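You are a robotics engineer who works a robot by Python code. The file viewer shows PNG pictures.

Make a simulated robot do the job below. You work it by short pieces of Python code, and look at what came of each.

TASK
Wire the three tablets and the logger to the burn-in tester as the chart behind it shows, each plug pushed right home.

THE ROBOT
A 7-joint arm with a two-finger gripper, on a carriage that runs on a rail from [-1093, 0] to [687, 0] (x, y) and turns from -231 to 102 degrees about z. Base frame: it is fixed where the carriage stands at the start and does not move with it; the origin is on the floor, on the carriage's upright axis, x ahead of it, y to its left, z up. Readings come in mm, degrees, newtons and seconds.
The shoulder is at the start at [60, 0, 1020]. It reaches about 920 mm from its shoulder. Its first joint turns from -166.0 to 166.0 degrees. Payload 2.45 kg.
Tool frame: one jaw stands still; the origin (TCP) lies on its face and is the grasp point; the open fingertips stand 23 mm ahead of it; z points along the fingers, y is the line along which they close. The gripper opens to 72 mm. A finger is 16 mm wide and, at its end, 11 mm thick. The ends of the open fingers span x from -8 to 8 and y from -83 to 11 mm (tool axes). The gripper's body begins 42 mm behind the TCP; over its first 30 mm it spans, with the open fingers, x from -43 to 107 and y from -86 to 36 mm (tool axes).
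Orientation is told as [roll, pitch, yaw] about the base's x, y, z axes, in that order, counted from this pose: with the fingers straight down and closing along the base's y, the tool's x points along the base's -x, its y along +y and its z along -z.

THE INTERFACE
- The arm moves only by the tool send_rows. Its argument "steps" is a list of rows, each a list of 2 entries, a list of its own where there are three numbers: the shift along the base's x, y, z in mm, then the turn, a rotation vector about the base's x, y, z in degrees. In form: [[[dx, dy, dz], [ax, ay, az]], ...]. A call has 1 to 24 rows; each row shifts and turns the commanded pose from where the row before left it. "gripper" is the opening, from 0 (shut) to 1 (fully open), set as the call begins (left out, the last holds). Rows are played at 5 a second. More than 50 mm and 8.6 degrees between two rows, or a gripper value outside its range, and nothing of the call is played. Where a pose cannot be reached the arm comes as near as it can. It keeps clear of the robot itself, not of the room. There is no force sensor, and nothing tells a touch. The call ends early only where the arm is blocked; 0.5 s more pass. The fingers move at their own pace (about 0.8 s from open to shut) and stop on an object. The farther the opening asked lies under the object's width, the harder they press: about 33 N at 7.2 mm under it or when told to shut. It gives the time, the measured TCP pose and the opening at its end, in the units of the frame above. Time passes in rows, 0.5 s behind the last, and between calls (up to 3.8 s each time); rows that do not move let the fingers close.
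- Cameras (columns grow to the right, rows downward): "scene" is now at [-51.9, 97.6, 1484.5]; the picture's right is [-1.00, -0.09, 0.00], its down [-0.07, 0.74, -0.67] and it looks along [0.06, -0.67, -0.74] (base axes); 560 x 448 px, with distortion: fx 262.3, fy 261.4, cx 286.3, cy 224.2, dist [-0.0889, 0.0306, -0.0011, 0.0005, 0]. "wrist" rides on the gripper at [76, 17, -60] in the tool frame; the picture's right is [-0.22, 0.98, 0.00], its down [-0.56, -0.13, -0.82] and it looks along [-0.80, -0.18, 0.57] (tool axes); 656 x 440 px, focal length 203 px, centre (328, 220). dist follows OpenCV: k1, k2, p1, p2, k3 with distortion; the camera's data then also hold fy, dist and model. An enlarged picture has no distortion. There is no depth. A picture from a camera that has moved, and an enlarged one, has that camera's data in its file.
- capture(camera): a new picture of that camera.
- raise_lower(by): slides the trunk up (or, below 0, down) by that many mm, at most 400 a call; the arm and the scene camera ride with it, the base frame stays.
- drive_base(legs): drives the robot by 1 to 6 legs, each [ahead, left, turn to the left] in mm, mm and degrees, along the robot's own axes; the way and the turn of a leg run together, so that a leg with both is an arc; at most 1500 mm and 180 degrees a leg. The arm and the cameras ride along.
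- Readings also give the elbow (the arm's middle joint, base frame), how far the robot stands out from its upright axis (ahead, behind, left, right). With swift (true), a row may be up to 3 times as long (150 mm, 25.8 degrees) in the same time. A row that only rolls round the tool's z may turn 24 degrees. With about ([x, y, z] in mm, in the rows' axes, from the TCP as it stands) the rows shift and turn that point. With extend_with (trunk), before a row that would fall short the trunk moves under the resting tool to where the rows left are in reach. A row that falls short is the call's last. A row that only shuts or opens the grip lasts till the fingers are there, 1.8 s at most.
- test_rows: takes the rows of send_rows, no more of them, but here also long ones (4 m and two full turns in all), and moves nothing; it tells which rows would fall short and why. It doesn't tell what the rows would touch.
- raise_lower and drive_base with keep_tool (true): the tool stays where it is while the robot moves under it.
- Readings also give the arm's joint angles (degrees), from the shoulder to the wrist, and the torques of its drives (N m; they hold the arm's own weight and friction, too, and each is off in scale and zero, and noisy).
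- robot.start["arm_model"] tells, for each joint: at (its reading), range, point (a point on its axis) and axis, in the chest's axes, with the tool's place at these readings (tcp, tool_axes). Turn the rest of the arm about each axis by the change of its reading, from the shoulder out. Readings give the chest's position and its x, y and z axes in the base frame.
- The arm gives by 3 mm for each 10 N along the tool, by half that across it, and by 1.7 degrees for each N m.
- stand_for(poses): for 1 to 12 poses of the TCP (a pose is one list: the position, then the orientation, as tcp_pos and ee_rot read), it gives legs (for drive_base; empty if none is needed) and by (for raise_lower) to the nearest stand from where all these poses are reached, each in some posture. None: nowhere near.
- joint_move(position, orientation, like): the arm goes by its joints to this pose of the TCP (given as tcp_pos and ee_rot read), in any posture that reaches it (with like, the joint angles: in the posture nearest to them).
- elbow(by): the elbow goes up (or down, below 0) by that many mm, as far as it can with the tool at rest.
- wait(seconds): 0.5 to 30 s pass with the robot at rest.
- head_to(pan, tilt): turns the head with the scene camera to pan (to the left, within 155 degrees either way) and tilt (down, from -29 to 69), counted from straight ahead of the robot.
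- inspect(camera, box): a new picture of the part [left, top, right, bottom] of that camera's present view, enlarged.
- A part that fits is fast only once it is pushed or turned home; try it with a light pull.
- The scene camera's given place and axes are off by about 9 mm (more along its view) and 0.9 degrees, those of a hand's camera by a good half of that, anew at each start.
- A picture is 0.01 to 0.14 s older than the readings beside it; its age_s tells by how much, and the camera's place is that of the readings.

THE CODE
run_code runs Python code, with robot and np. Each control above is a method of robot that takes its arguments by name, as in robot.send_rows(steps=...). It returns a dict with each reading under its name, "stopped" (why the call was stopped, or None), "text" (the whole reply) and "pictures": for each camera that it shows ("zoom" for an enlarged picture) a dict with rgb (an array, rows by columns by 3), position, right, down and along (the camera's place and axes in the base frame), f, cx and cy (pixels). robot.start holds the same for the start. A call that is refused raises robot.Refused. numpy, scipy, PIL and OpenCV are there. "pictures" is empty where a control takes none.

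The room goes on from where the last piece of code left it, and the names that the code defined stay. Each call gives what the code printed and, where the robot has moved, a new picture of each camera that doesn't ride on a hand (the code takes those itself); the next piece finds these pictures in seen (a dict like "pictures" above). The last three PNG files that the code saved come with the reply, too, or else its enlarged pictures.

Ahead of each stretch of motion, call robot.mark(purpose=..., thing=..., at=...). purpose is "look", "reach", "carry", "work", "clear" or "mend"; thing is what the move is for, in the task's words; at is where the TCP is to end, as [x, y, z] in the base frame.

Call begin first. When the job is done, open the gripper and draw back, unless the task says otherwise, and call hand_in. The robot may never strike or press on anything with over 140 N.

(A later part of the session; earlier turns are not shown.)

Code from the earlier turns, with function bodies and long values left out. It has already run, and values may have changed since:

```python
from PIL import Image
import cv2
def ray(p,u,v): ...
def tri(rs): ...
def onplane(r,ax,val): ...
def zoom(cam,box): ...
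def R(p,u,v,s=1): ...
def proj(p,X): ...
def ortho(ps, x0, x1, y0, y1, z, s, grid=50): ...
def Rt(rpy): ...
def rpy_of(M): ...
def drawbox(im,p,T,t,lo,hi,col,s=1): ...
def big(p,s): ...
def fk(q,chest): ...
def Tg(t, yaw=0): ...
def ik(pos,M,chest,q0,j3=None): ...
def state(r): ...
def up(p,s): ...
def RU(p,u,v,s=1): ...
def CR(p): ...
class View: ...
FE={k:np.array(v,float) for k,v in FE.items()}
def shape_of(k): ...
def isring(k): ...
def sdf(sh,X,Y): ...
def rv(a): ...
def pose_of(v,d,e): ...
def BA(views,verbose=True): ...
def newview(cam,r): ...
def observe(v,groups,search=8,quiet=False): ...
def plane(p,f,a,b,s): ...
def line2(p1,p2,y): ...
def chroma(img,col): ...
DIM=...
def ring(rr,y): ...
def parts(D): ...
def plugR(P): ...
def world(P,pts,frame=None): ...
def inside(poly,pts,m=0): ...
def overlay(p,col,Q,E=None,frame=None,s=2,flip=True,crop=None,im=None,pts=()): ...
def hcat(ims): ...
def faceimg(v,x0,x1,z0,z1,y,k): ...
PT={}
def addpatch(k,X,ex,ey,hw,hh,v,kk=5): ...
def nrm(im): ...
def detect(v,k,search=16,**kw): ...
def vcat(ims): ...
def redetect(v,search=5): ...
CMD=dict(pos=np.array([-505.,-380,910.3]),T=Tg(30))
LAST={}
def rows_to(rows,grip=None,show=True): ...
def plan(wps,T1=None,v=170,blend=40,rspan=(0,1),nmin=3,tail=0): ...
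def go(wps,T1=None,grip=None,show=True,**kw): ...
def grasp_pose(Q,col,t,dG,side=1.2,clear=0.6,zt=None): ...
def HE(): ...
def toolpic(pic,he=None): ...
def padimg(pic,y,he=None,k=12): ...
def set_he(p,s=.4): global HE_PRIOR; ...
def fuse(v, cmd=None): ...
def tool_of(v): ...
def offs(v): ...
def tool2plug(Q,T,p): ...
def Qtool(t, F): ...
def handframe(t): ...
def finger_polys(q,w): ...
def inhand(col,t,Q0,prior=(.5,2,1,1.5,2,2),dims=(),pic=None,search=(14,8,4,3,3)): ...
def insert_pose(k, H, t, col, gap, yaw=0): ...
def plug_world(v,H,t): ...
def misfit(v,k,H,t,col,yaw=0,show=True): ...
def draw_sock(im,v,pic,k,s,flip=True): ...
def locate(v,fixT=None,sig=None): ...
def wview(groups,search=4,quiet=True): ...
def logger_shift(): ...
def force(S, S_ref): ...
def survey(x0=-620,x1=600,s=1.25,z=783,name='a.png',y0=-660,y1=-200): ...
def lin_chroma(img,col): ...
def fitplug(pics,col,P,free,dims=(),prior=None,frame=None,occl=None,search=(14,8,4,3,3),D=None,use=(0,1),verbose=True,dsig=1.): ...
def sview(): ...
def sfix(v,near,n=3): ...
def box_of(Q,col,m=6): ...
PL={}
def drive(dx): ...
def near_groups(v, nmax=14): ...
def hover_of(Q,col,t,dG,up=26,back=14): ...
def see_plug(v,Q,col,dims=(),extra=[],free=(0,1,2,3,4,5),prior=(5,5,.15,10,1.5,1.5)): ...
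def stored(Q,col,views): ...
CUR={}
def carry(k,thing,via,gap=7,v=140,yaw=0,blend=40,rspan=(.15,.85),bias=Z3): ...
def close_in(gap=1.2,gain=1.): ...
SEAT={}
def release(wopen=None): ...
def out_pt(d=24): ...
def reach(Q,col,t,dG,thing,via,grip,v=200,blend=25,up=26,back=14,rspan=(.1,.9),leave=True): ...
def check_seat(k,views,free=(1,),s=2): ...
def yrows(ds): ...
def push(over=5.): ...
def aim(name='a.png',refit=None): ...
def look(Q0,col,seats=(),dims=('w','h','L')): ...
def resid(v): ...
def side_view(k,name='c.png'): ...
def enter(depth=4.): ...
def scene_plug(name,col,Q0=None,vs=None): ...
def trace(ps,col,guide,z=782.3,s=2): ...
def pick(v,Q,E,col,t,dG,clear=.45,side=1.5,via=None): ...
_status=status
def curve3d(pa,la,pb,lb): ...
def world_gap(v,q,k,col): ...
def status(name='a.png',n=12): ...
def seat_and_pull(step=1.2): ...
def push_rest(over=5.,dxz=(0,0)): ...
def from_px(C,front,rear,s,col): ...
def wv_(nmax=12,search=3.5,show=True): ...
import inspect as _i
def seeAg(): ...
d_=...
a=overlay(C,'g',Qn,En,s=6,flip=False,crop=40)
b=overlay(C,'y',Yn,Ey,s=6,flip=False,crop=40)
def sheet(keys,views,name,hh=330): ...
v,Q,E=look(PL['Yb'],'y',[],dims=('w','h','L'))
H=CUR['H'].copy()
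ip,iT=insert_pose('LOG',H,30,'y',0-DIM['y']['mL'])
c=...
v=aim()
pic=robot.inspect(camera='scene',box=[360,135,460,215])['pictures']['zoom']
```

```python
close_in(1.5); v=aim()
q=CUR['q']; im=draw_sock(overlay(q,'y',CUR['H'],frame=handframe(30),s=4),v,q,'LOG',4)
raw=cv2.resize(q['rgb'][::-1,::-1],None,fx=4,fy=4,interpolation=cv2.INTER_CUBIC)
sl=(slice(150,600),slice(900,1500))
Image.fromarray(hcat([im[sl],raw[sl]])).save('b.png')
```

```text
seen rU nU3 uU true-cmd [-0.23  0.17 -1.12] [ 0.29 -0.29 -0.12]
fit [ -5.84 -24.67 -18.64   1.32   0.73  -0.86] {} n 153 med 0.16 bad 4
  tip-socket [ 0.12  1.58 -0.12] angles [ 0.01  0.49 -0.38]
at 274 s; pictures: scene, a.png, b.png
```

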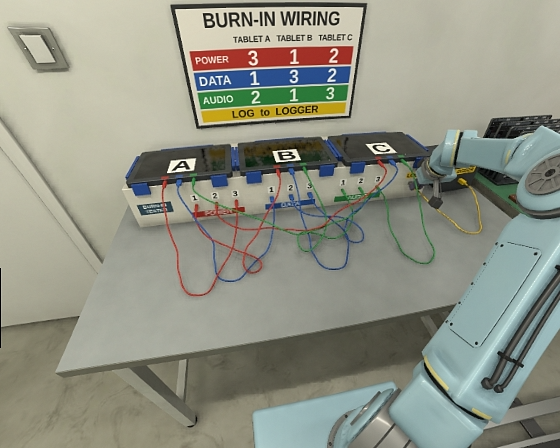

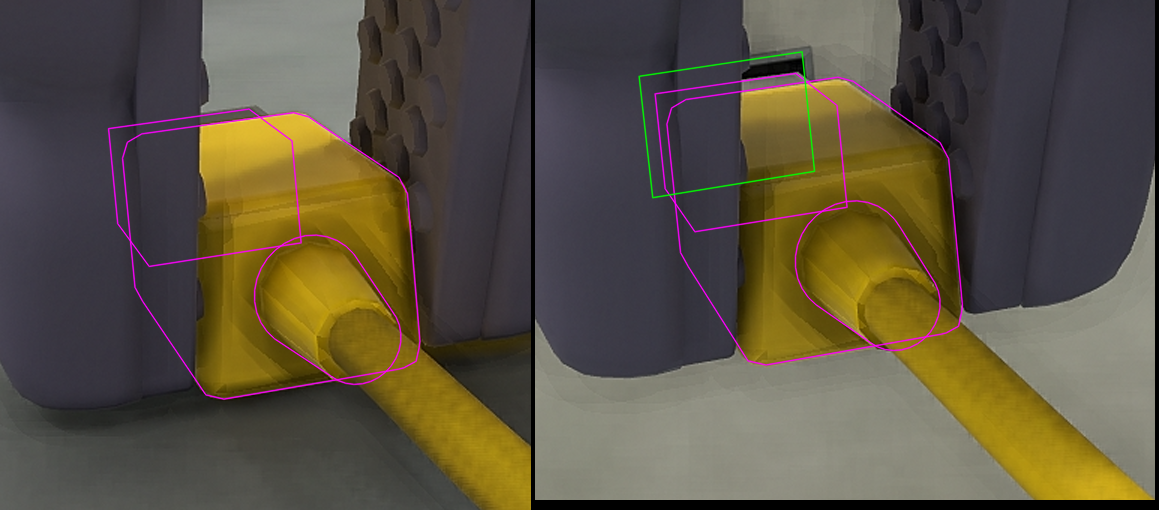

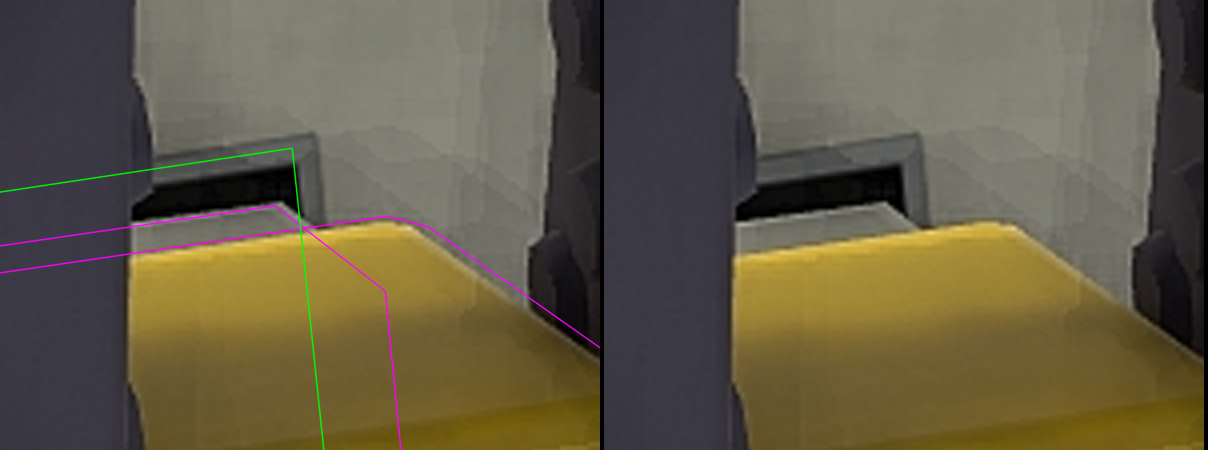

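```python
print(shape_of('LOG'),DIM['y'])
vs=sview(); 
print([ (i,p['f']) for i,p in enumerate(v.pics)][:3])
```

```text
('r', 13.0, 9.6) {'box': True, 'w': 13.883052787648454, 'h': 12.08404258409527, 'L': 21.93141676893613, 'e': 1.5, 'mw': 11.1, 'mh': 7.4, 'mL': 12.0, 's0': 3.4, 's1': 2.4, 'sL': 9.0}
[(0, 203.0), (1, 1206.9), (2, 1206.9)]
at 274 s; pictures: none, as the robot has not moved
```

```python
CUR['e']=CUR['e']*np.array([.5,1,.3])
push(6.5)
```

```text
front-socket [-0.3   0.56  0.22] slip [ 0.08 -0.65 -0.45  0.54  0.41] lag [-0.62  7.   -0.61] F [ -2.43 -18.66   2.5 ] n 2
    plug itself: gap -0.11 (n 144 med 0.49)
at 276 s; pictures: scene, b.png
```

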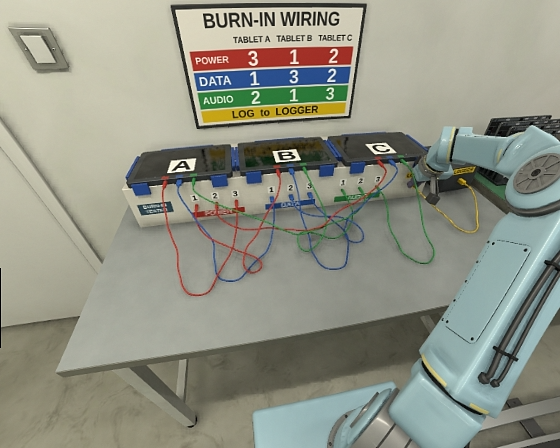

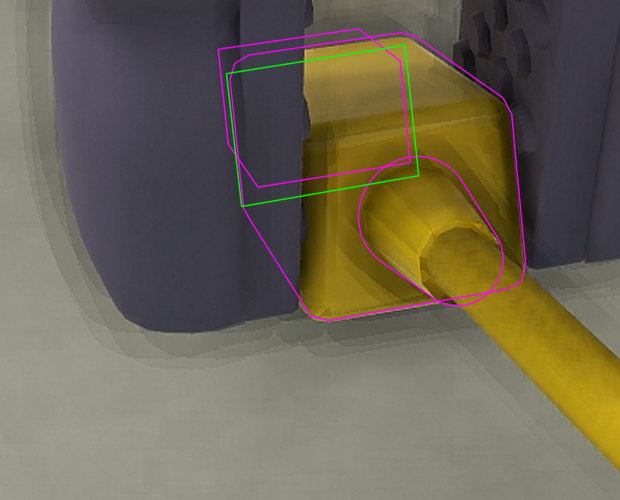

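```python
seat_and_pull(1.5)
```

```text
front-socket [-0.32  0.28  0.12] slip [ 0.09 -0.62 -0.44  0.52  0.41] lag [-0.67  8.14 -0.59] F [ -3.81 -28.07   1.09] n 2
    plug itself: gap -0.37 (n 145 med 0.55)
  front-socket [-0.35  0.78  0.27] slip [ 0.1  -0.72 -0.45  0.7   0.35] lag [-0.58 -0.97 -0.83] F [1.26 4.32 1.18] n 3
    plug itself: gap 0.41 (n 156 med 0.36)
  PULL moved out 0.49
Traceback (most recent call last):
  File "code143", line 1, in <module>
    seat_and_pull(1.5)
    ~~~~~~~~~~~~~^^^^^
  File "code88", line 9, in seat_and_pull
    rows_to(yrows([-back/2]*2),show=False);status(None);print('  PULL moved out %.2f'%(CUR['gapb']-g));assert CUR['gapb']-g<.35,'came loose'
                                                                                                              ^^^^^^^^^^^^^^^^^
AssertionError: came loose
at 277 s; pictures: scene, b.png
```

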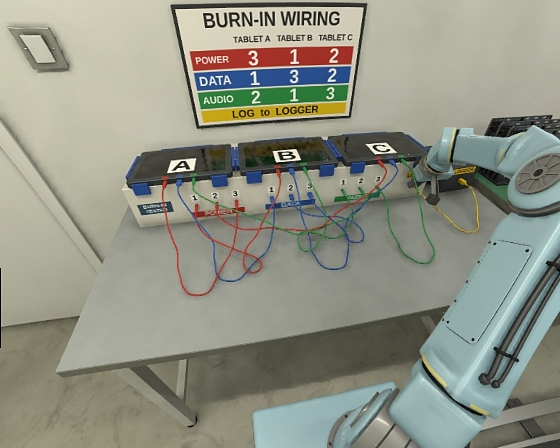

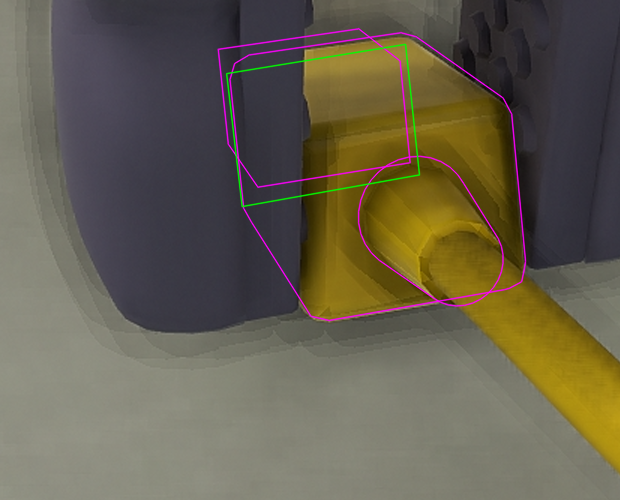

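```python
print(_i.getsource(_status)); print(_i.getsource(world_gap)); print(CUR.keys())
w=wv_()
print({k:(o['X']-FE[k]).round(2) for k,o in w.obs.items()})
SEAT['LOG']=dict(col='y',D=dict(DIM['y']))
vs=sview(); sfix(vs,np.array([-330,-630,830.])); print(list(vs.obs))
a=check_seat('LOG',[w]); b=check_seat('LGR',[w]); c=check_seat('LOG',[vs]); d_=check_seat('LGR',[vs])
Image.fromarray(hcat([a,b])).save('a.png'); Image.fromarray(hcat([c,d_])).save('b.png')
pic=robot.inspect(camera='scene',box=[396,158,436,194])['pictures']['zoom']
Image.fromarray(cv2.resize(pic['rgb'],None,fx=1.8,fy=1.8,interpolation=cv2.INTER_CUBIC)).save('c.png')
```

```text
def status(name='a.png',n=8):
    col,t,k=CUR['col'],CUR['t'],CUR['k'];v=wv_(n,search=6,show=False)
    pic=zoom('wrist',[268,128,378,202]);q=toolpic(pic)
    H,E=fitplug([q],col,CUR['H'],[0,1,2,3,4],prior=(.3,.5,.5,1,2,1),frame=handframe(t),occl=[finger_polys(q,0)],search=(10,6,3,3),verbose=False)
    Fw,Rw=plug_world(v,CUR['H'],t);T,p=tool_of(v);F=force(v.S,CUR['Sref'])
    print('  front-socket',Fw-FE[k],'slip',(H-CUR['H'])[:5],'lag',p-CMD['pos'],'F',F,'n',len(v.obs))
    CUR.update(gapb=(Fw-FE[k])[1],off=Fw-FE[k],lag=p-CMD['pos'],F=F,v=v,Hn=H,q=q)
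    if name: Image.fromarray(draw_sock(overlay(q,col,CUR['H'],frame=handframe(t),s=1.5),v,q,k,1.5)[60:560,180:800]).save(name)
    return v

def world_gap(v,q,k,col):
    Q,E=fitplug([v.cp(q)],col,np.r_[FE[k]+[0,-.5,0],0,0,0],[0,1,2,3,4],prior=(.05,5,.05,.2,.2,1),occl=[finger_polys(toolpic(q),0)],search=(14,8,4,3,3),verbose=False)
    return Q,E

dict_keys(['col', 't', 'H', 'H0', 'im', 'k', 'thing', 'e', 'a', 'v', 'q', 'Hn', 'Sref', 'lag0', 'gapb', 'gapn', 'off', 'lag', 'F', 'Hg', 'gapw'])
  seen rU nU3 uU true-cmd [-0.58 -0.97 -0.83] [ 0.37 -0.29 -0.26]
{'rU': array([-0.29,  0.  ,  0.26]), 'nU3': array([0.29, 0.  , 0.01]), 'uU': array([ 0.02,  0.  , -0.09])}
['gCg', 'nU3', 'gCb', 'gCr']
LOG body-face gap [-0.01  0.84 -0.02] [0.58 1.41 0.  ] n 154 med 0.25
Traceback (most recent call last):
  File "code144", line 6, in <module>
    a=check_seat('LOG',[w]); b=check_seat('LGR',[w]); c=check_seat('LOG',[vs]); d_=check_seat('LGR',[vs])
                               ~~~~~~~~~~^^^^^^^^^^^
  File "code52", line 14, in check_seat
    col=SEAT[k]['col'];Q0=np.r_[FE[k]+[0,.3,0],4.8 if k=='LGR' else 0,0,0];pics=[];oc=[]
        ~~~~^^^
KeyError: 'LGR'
at 277 s; pictures: 2035_zoom.png, 2037_zoom.png, 2038_zoom.png
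```

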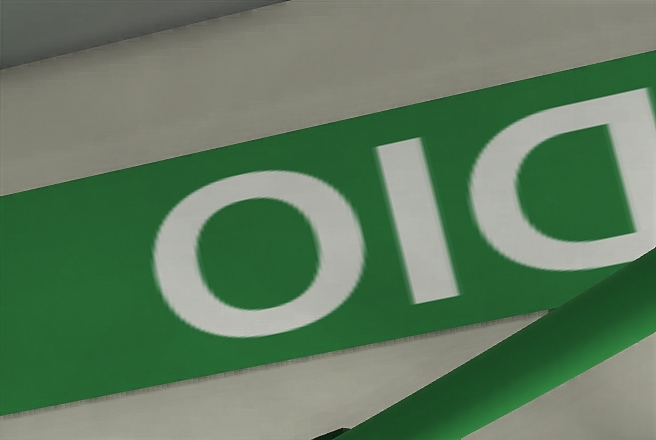

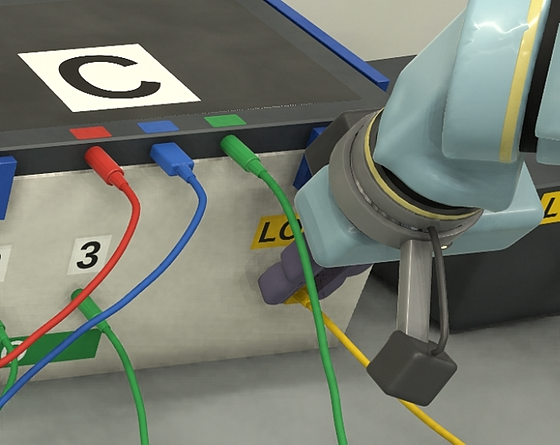

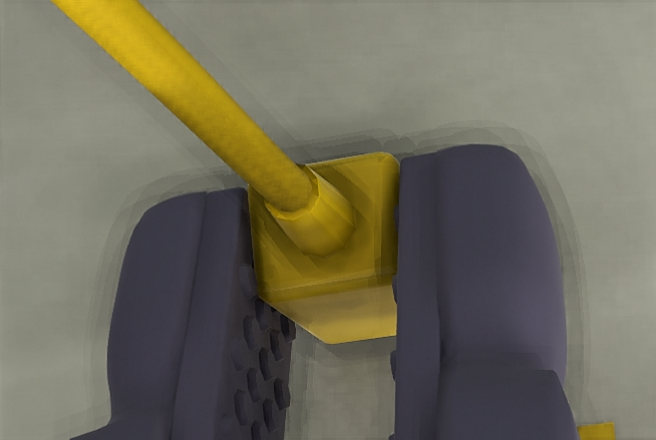

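```python
SEAT['LGR']=dict(col='y',D=dict(DIM['y']))
print([k for k in FE])
print(LAST['S']['pos'],CMD['pos'])
Image.fromarray(up(w.pics[0],1.6)).save('a.png')
pic=robot.inspect(camera='scene',box=[404,158,434,182])['pictures']['zoom']
Image.fromarray(cv2.resize(pic['rgb'],None,fx=1.6,fy=1.6,interpolation=cv2.INTER_CUBIC)).save('c.png')
pic=robot.inspect(camera='wrist',box=[270,190,400,290])['pictures']['zoom']
Image.fromarray(cv2.resize(np.clip(pic['rgb'][::-1,::-1]*1.5,0,255).astype(np.uint8),None,fx=1.6,fy=1.6,interpolation=cv2.INTER_CUBIC)).save('b.png')
```

```text
['P1', 'P2', 'P3', 'D1', 'D2', 'D3', 'U1', 'U2', 'U3', 'LOG', 'Ar', 'Ab', 'Ag', 'Br', 'Bb', 'Bg', 'Cr', 'Cb', 'Cg', 'LGR', 'nP1', 'nP2', 'nP3', 'nD1', 'nD2', 'nD3', 'nU1', 'nU2', 'nU3', 'lP', 'tP', 'uP', 'rD', 'tD', 'lU', 'rU', 'tU', 'uU', 'nLOG', 'mLOG', 'tBT', 'aLGR', 'bLGR', 'gAr', 'gAb', 'gAg', 'LA', 'gBr', 'gBb', 'gBg', 'LB', 'gCr', 'gCb', 'gCg', 'LC', 'cLGR', 'dLGR', 'eLGR', 'fLGR', 'hLGR']
[-327.  -617.9  854. ] [-326.64 -616.59  854.49]
at 277 s; pictures: a.png, c.png, b.png
```

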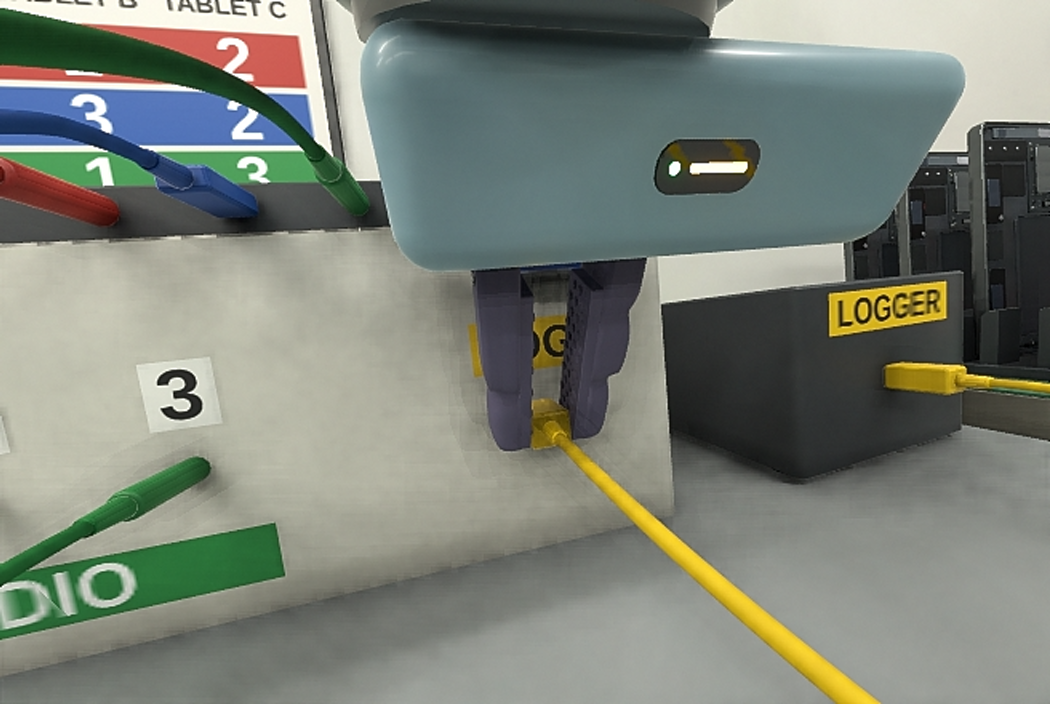

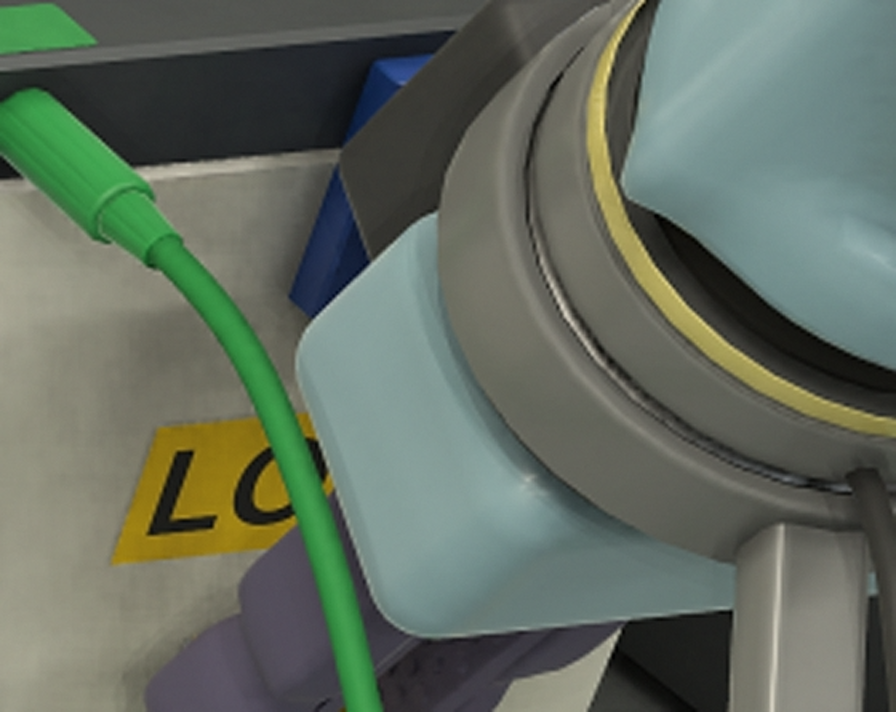

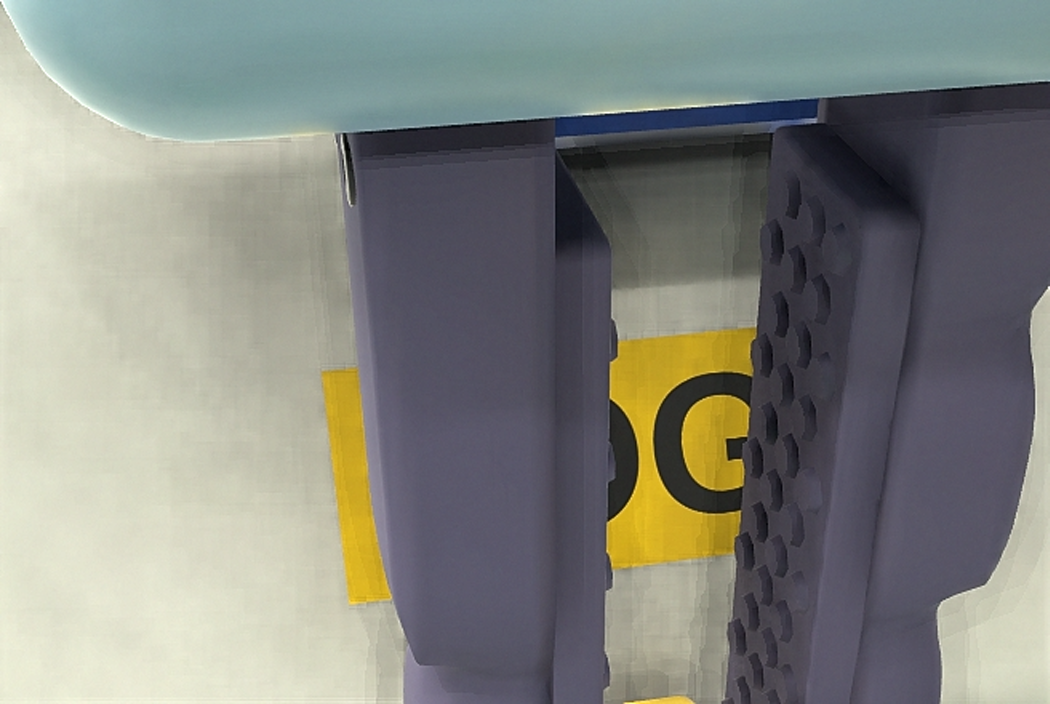

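```python
import os
fs=sorted(f for f in os.listdir('.') if f.endswith('.png'))
print(len(fs),fs[-40:])
```

```text
3 ['a.png', 'b.png', 'c.png']
at 277 s; pictures: none, as the robot has not moved
```

```python
def fixedview(keys,search=4):
    v=newview('wrist',LAST['r']);fuse(v,CMD)
    for k in keys:
        q=PT[k];v.shoot(np.array([FE[k]+a*(q['hw']+6)*q['ex']+b*(q['hh']+6)*q['ey'] for a in(-1,1) for b in (-1,1)]))
        d=detect(v,k,search)
        if d: print(k,round(d['sc'],3),(d['X']-FE[k]).round(2),end='; ')
        if d and d['sc']>.85: v.obs[k]=d
    m=locate(v);T,p=tool_of(v);Fw,Rw=plug_world(v,CUR['H'],30)
    print('\n worst %.1f'%m,'tool',p,'lag',p-CMD['pos'],'front-socket',Fw-FE['LOG'],'F',force(v.S,CUR['Sref']));return v
KEYS=['nU3','rU','uU','aLGR','bLGR']
f0=fixedview(KEYS)
```

```text
nU3 0.99 [0.3  0.   0.01]; rU 0.993 [-0.27  0.    0.24]; uU 0.989 [ 0.01  0.   -0.1 ]; aLGR 0.973 [0.08 0.01 0.64]; bLGR 0.965 [0.33 0.03 0.86]; 
 worst 2.4 tool [-327.13 -617.95  853.89] lag [-0.49 -1.36 -0.6 ] front-socket [-0.25  0.41  0.48] F [1.26 4.32 1.18]
at 277 s; pictures: 2044_zoom.png, 2045_zoom.png, 2046_zoom.png
```

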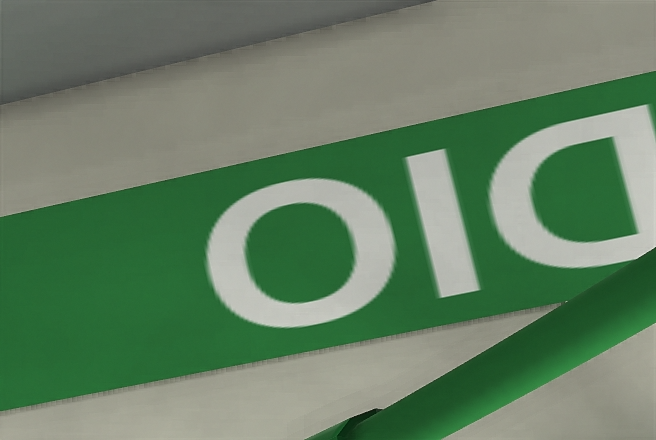

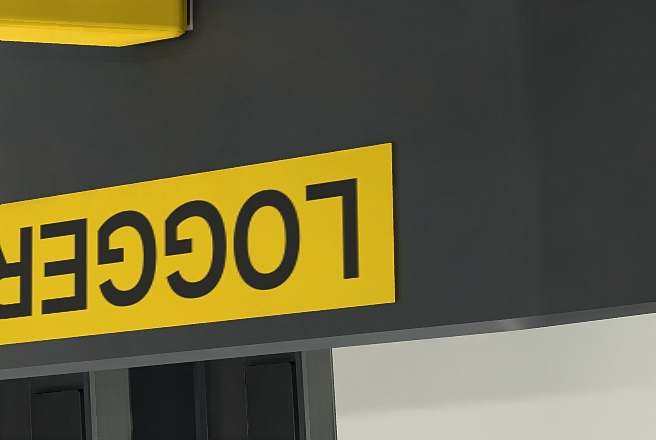

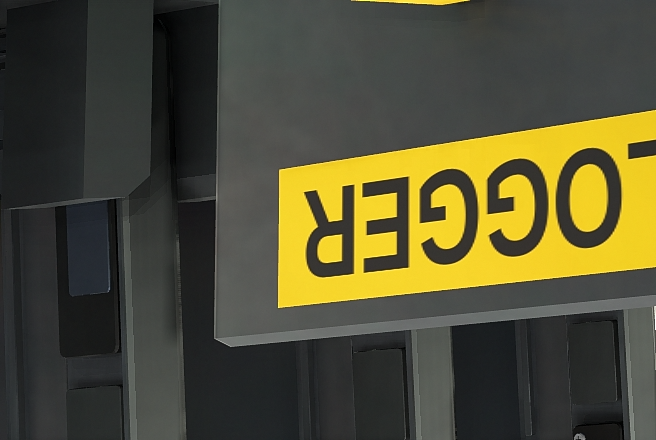

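```python
rows_to(yrows([-1.1]),show=False)
f1=fixedview(KEYS)
pic=zoom('wrist',[268,128,378,202]);q=toolpic(pic)
H,E=fitplug([q],'y',CUR['H'],[0,1,2,3,4],prior=(.3,.5,.5,1,2,1),frame=handframe(30),occl=[finger_polys(q,0)],search=(10,6,3,3),verbose=False)
print(H-CUR['H'],CUR['Hn']-CUR['H'])
Image.fromarray(overlay(q,'y',CUR['H'],frame=handframe(30),s=1.5)[60:560,180:800]).save('a.png')
```

```text
nU3 0.99 [0.89 0.   0.2 ]; rU 0.992 [0.38 0.   0.12]; uU 0.989 [ 0.89  0.   -0.15]; aLGR 0.974 [-0.79 -0.07  0.71]; bLGR 0.964 [-1.21 -0.1   0.92]; 
 worst 2.2 tool [-327.14 -617.83  853.75] lag [-0.5  -2.34 -0.75] front-socket [-0.23  0.44  0.44] F [1.64 7.27 0.91]
[ 0.08 -0.75 -0.45  0.68  0.3   0.  ] [ 0.1  -0.72 -0.45  0.7   0.35  0.  ]
at 277 s; pictures: scene, a.png
```

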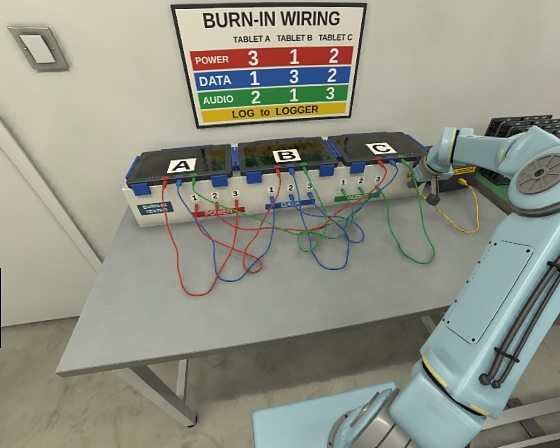

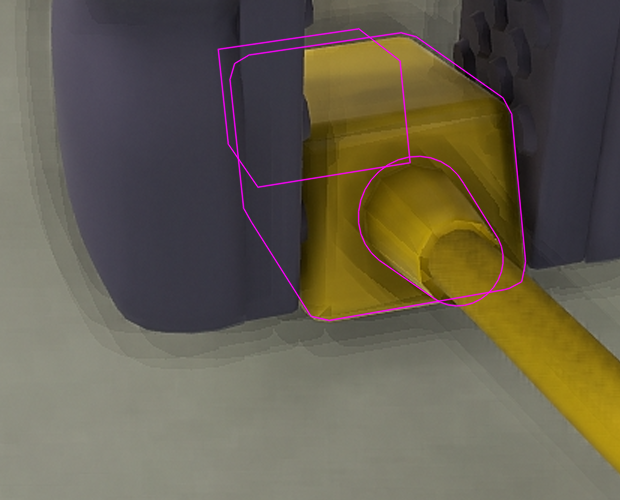

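```python
release(21)
robot.mark(purpose='clear',thing='yellow log plug in LOG',at=[-400.,-440.,1010.])
o=out_pt(); go([o,[-372,-548,905]],None,v=130,blend=12)
w=wv_(); Image.fromarray(up(w.pics[0],1.5)).save('b.png')
sheet(['LOG','LGR','U3','Cg','Cb','Cr'],[w],'a.png',300)
```

```text
t 279.6 cmd [-372. -548.  905.] read-cmd [-0.5  0.1  0.4] [-0.04 -0.13  0.15] w 20.8 
  q [ 72.6  35.6  48.4  81.8 -26.4  54.7 -44.1] tau [ -0.24 -21.13   4.8   -7.85   0.02  -0.5    0.05] 
  seen mLOG nLOG nU3 nU2 rU true-cmd [-0.42  0.08  0.27] [ 0.03 -0.16 -0.01]
LOG body-face gap [-0.08 -0.63 -0.02] [ 1.14 -0.22  0.  ] n 194 med 0.47
LGR body-face gap [-0.04 -0.13  0.08] [5.86 1.   0.  ] n 219 med 0.26
U3 body-face gap [ 0.   -0.77  0.01] [0.34 0.07 0.  ] n 275 med 0.18
Cg body-face gap [-0.    0.48 -0.  ] [-0.04 -0.13  0.  ] n 108 med 0.28
Cb body-face gap [0.   0.27 0.02] [-0.6  -0.73  0.  ] n 205 med 0.45
Cr body-face gap [-0.   -0.17  0.09] [-0.15  0.49  0.  ] n 231 med 0.29
at 280 s; pictures: scene, b.png
```

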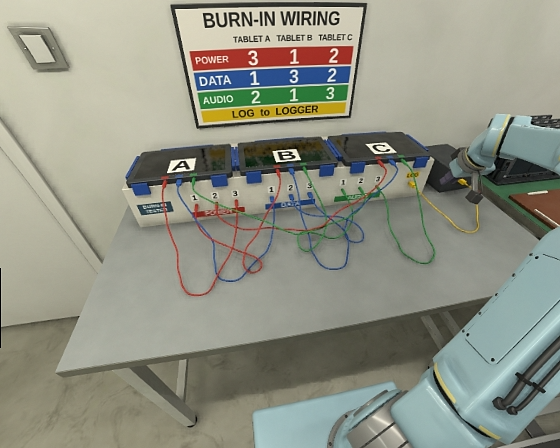

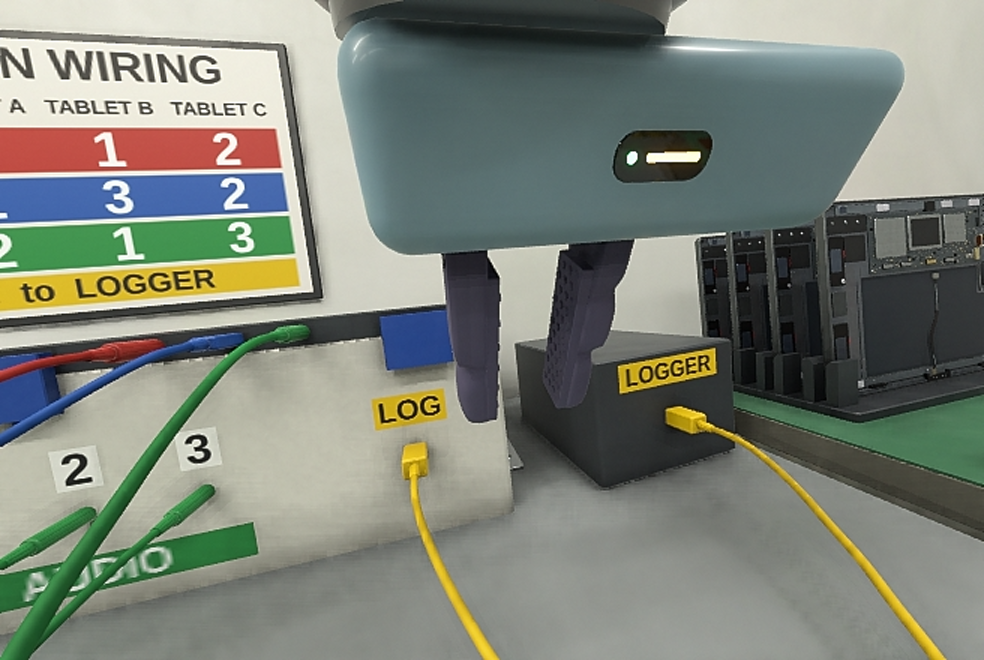

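```python
print(Image.open('a.png').size)
def closeup(vw,k,half=(16,11),f=1.):
    X=FE[k]+[0,6,0];pic=vw.shoot(np.array([X+[a*half[0],0,b*half[1]] for a in(-1,1) for b in(-1,1)]))
    uv=vw.px(pic,np.array([X]))[0];im=pic['rgb'];r=int(pic['f']*20/np.linalg.norm(X-vw.p))+10
    x,y=int(uv[0]),int(uv[1]);im=im[max(0,y-r):y+r,max(0,x-r):x+r]
    if vw.cam=='wrist': im=im[::-1,::-1]
    im=cv2.resize(np.ascontiguousarray(im),None,fx=380/im.shape[0],fy=380/im.shape[0],interpolation=cv2.INTER_CUBIC)
    im=np.clip(255*(im/255.)**.7,0,255).astype(np.uint8);cv2.putText(im,k,(5,22),0,.7,(255,255,0),2);return im
Image.fromarray(hcat([closeup(w,k) for k in ('Cr','Cb','Cg')])).save('d.png')
Image.fromarray(hcat([closeup(w,k) for k in ('U3','LOG','LGR')])).save('e.png')
```

```text
(2307, 608)
at 280 s; pictures: d.png, e.png
```

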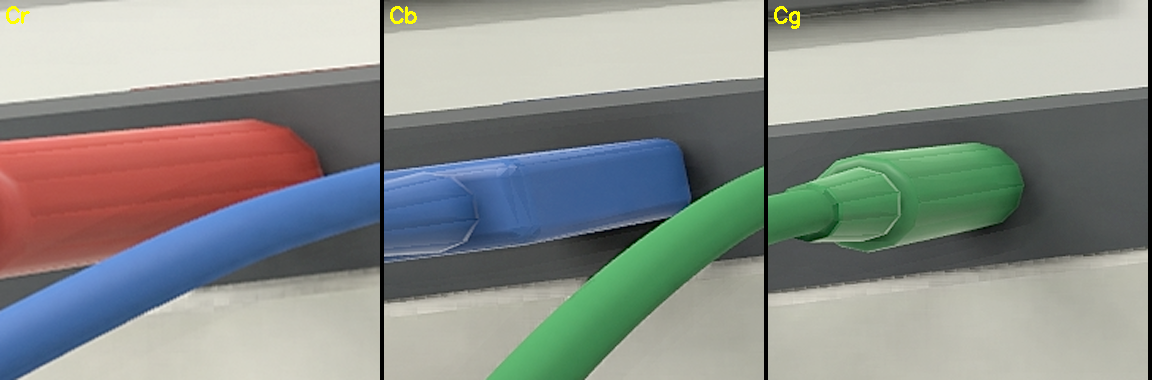

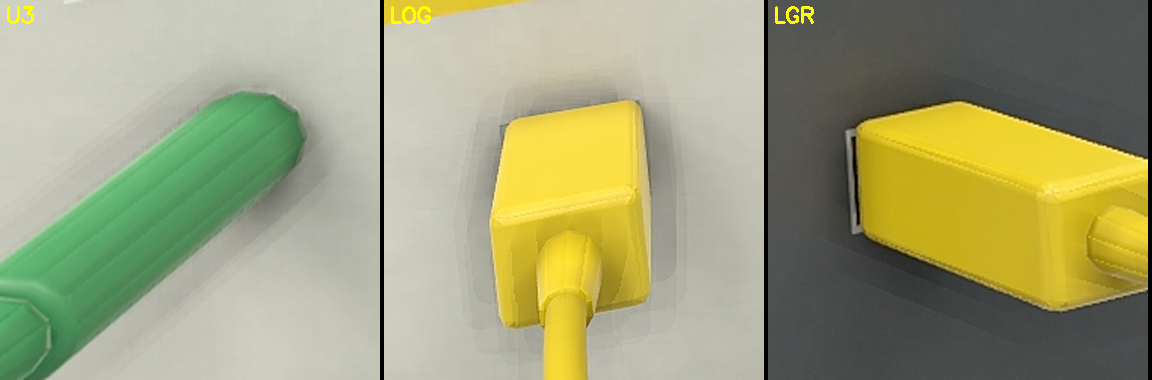

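```python
robot.mark(purpose='clear',thing='yellow log plug in LOG',at=[-400.,-470.,1020.])
go([[-400,-470,1020]],None,grip=72,v=170)
w=wv_(); Image.fromarray(up(w.pics[0],1.5)).save('b.png')
for k in ['gCr','gCb','gCg','LC','nU1','nU2','nU3','nLOG','mLOG','rU']:
    q=PT[k];w.shoot(np.array([FE[k]+a*(q['hw']+6)*q['ex']+b*(q['hh']+6)*q['ey'] for a in(-1,1) for b in (-1,1)]))
    d=detect(w,k,4)
    if d: print(k,round(d['sc'],2),(d['X']-FE[k]).round(2))
for k in ['Cr','Cb','Cg','U1','U2','U3','LOG','LGR']:
    try: check_seat(k,[w])
    except Exception as ex: print(k,ex)
Image.fromarray(hcat([closeup(w,k) for k in ('Cr','Cb','Cg')])).save('d.png')
```

```text
t 281.4 cmd [-400. -470. 1020.] read-cmd [-0.5  1.8 -1.2] [-0.04 -0.04  0.1 ] w 72.1 
  q [ 82.7  28.3  51.7  72.5 -24.9  75.6 -59.5] tau [ -0.58 -18.52   4.22  -7.43   0.23  -0.42   0.1 ] 
  seen gCg mLOG nLOG gCb LC gCr nU3 rU true-cmd [-1.3  -1.02 -0.17] [ 0.14 -0.22  0.02]
gCr 0.97 [ 0.35 -0.37  0.  ]
gCb 0.96 [ 0.16 -0.02  0.  ]
gCg 0.95 [0.29 0.02 0.  ]
LC 0.99 [-0.18  0.35  0.  ]
nU1 0.79 [-0.23  0.    0.35]
nU2 0.81 [-0.22  0.    0.25]
nU3 0.99 [-0.22  0.    0.12]
nLOG 0.98 [-0.2   0.   -0.09]
mLOG 0.98 [-0.15  0.   -0.14]
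rU 0.99 [0.03 0.   0.06]
Cr body-face gap [ 0.05 -1.05  0.07] [-0.65  1.01  0.  ] n 182 med 0.49
Cb body-face gap [-0.   -0.48 -0.  ] [-0.62 -0.64  0.  ] n 163 med 0.31
Cg body-face gap [ 0.03 -0.73  0.03] [-0.14  0.25  0.  ] n 128 med 0.24
U1 body-face gap [ 0.04 -1.05  0.05] [-0.52  0.02  0.  ] n 289 med 0.41
U2 body-face gap [ 0.01 -0.99  0.01] [ 0.06 -0.05  0.  ] n 235 med 0.41
U3 body-face gap [-0.   -0.96 -0.  ] [0.35 0.22 0.  ] n 183 med 0.07
LOG body-face gap [-0.07 -0.25 -0.02] [1.72 0.33 0.  ] n 170 med 0.52
LGR body-face gap [ 0.03  0.03 -0.02] [4.72 0.39 0.  ] n 153 med 0.42
at 281 s; pictures: scene, b.png, d.png
```

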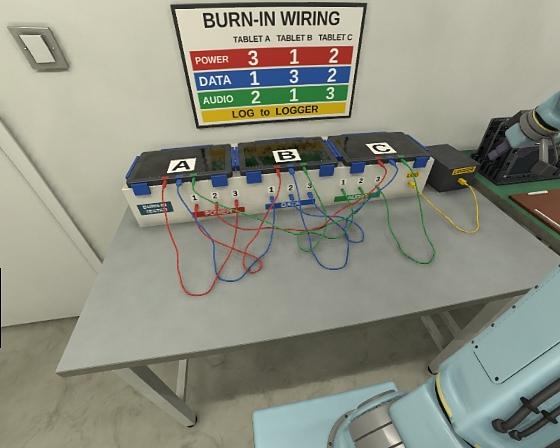

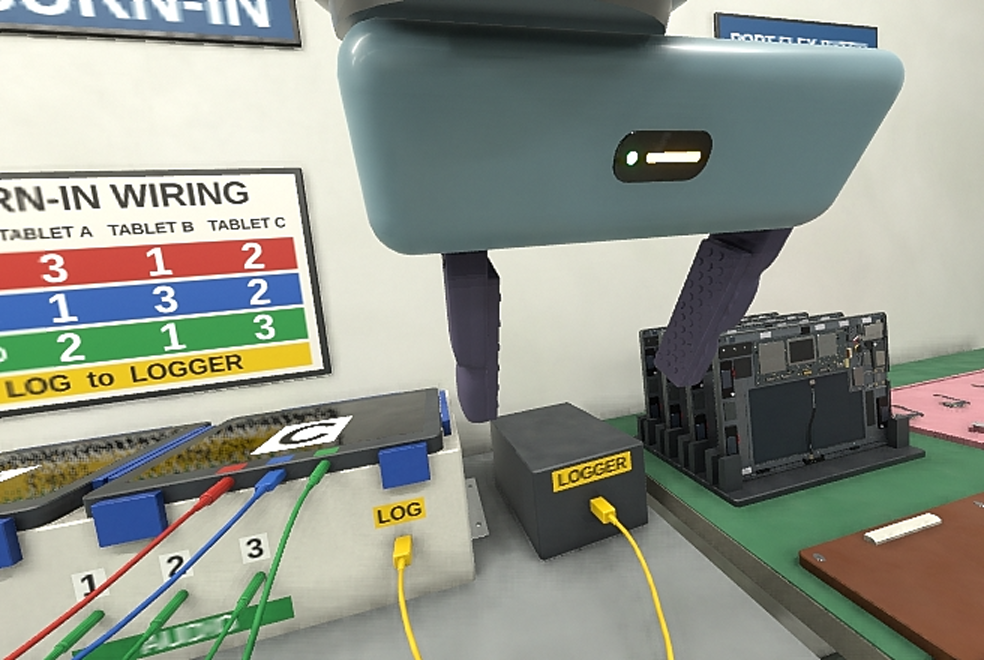

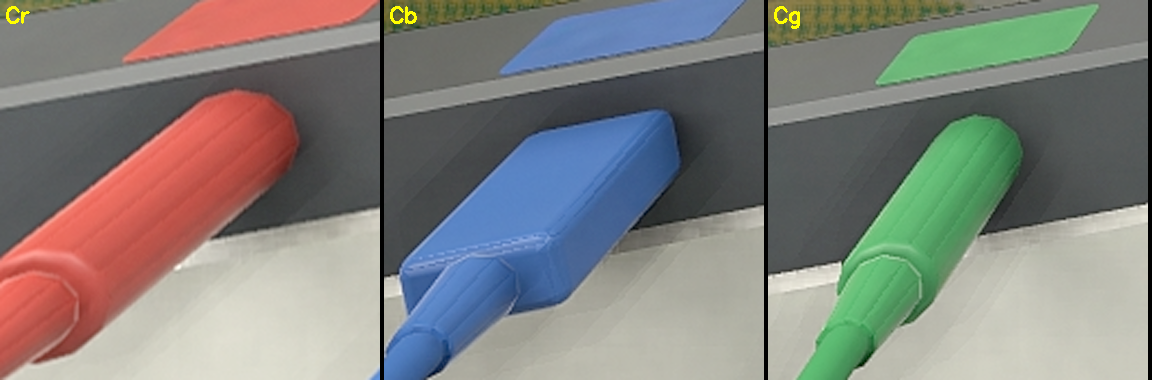

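```python
for n,box in (('a.png',[120,140,330,308]),('b.png',[280,135,490,303])):
    pic=robot.inspect(camera='scene',box=box)['pictures']['zoom']
    Image.fromarray(cv2.resize(pic['rgb'],None,fx=2,fy=2,interpolation=cv2.INTER_CUBIC)).save(n)
pic=robot.inspect(camera='scene',box=[165,0,375,135])['pictures']['zoom']; Image.fromarray(pic['rgb']).save('c.png')
vs=sview()
for x in (330,100,-130,-300): sfix(vs,np.array([x,-630.,850.]))
for k in ['P1','P2','P3','D1','D2','D3','U1','U2','U3','Ar','Ab','Ag','Br','Bb','Bg','Cr','Cb','Cg','LOG','LGR']:
    try: check_seat(k,[vs])
    except Exception as ex: print(k,ex)
```

```text
P1 body-face gap [-0.01 -0.86 -0.  ] [ 0.69 -0.19  0.  ] n 49 med 0.37
P2 body-face gap [-0.   -0.76 -0.  ] [ 0.63 -0.11  0.  ] n 40 med 0.34
P3 body-face gap [ 0.01 -0.8   0.  ] [-0.43  0.07  0.  ] n 49 med 0.20
D1 body-face gap [ 0.    0.13 -0.  ] [-0.26  0.03  0.  ] n 51 med 0.25
D2 body-face gap [-0.    0.26  0.  ] [0.21 0.14 0.  ] n 55 med 0.15
D3 body-face gap [-0.01  0.09  0.  ] [0.66 0.29 0.  ] n 55 med 0.19
U1 body-face gap [-0.01 -0.45  0.  ] [0.22 0.14 0.  ] n 43 med 0.21
U2 body-face gap [-0.   -0.35  0.  ] [0.07 0.05 0.  ] n 45 med 0.26
U3 body-face gap [-0.01  8.87  0.  ] [0.1  0.08 0.  ] n 37 med 0.74
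Ar body-face gap [ 0.02 -1.1   0.01] [-0.66  0.47  0.  ] n 47 med 0.41
Ab body-face gap [ 0.01 -0.11  0.  ] [-0.12 -0.12  0.  ] n 55 med 0.19
Ag body-face gap [-0.01 -0.89 -0.  ] [ 0.6  -0.23  0.  ] n 43 med 0.19
Br body-face gap [-0.   -1.39  0.  ] [0.24 0.05 0.  ] n 48 med 0.11
Bb body-face gap [ 0.   -0.38 -0.  ] [ 0.08 -0.17  0.  ] n 53 med 0.19
Bg body-face gap [-0.01 -1.32  0.01] [0.57 0.26 0.  ] n 41 med 0.33
Cr body-face gap [-0.   -1.09  0.  ] [0.1  0.14 0.  ] n 48 med 0.13
Cb body-face gap [ 0.  -0.3 -0. ] [-0.11 -0.21  0.  ] n 52 med 0.10
Cg body-face gap [-0.   -0.64  0.  ] [0.04 0.06 0.  ] n 45 med 0.14
LOG body-face gap [-0.01 -0.16  0.01] [0.19 0.41 0.  ] n 60 med 0.76
LGR body-face gap [-0.01  0.21  0.02] [5.4  0.89 0.  ] n 60 med 0.65
at 281 s; pictures: a.png, b.png, c.png
```

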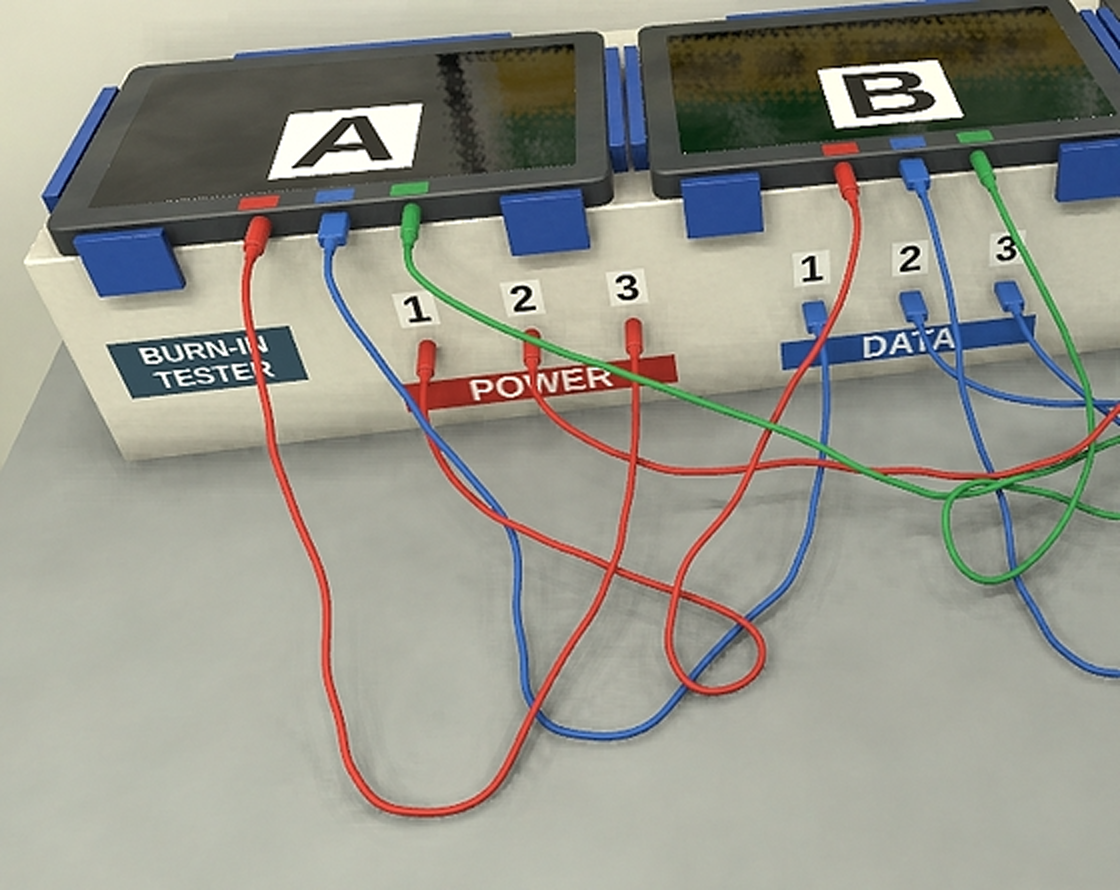

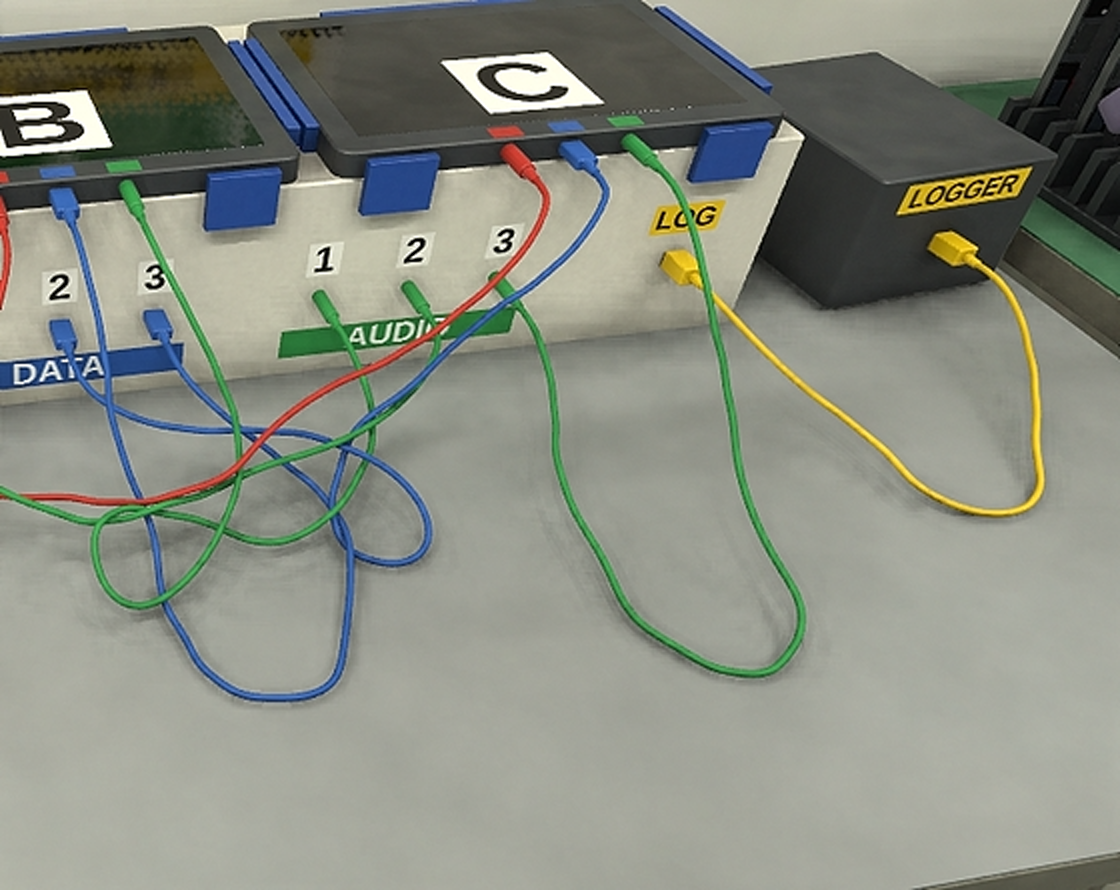

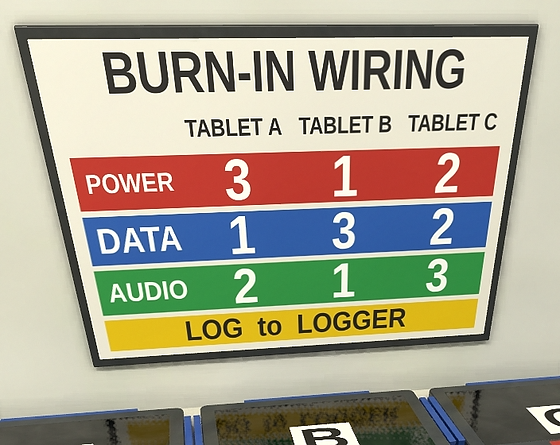

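Request:
hand_in()

```text
Handed in.
```

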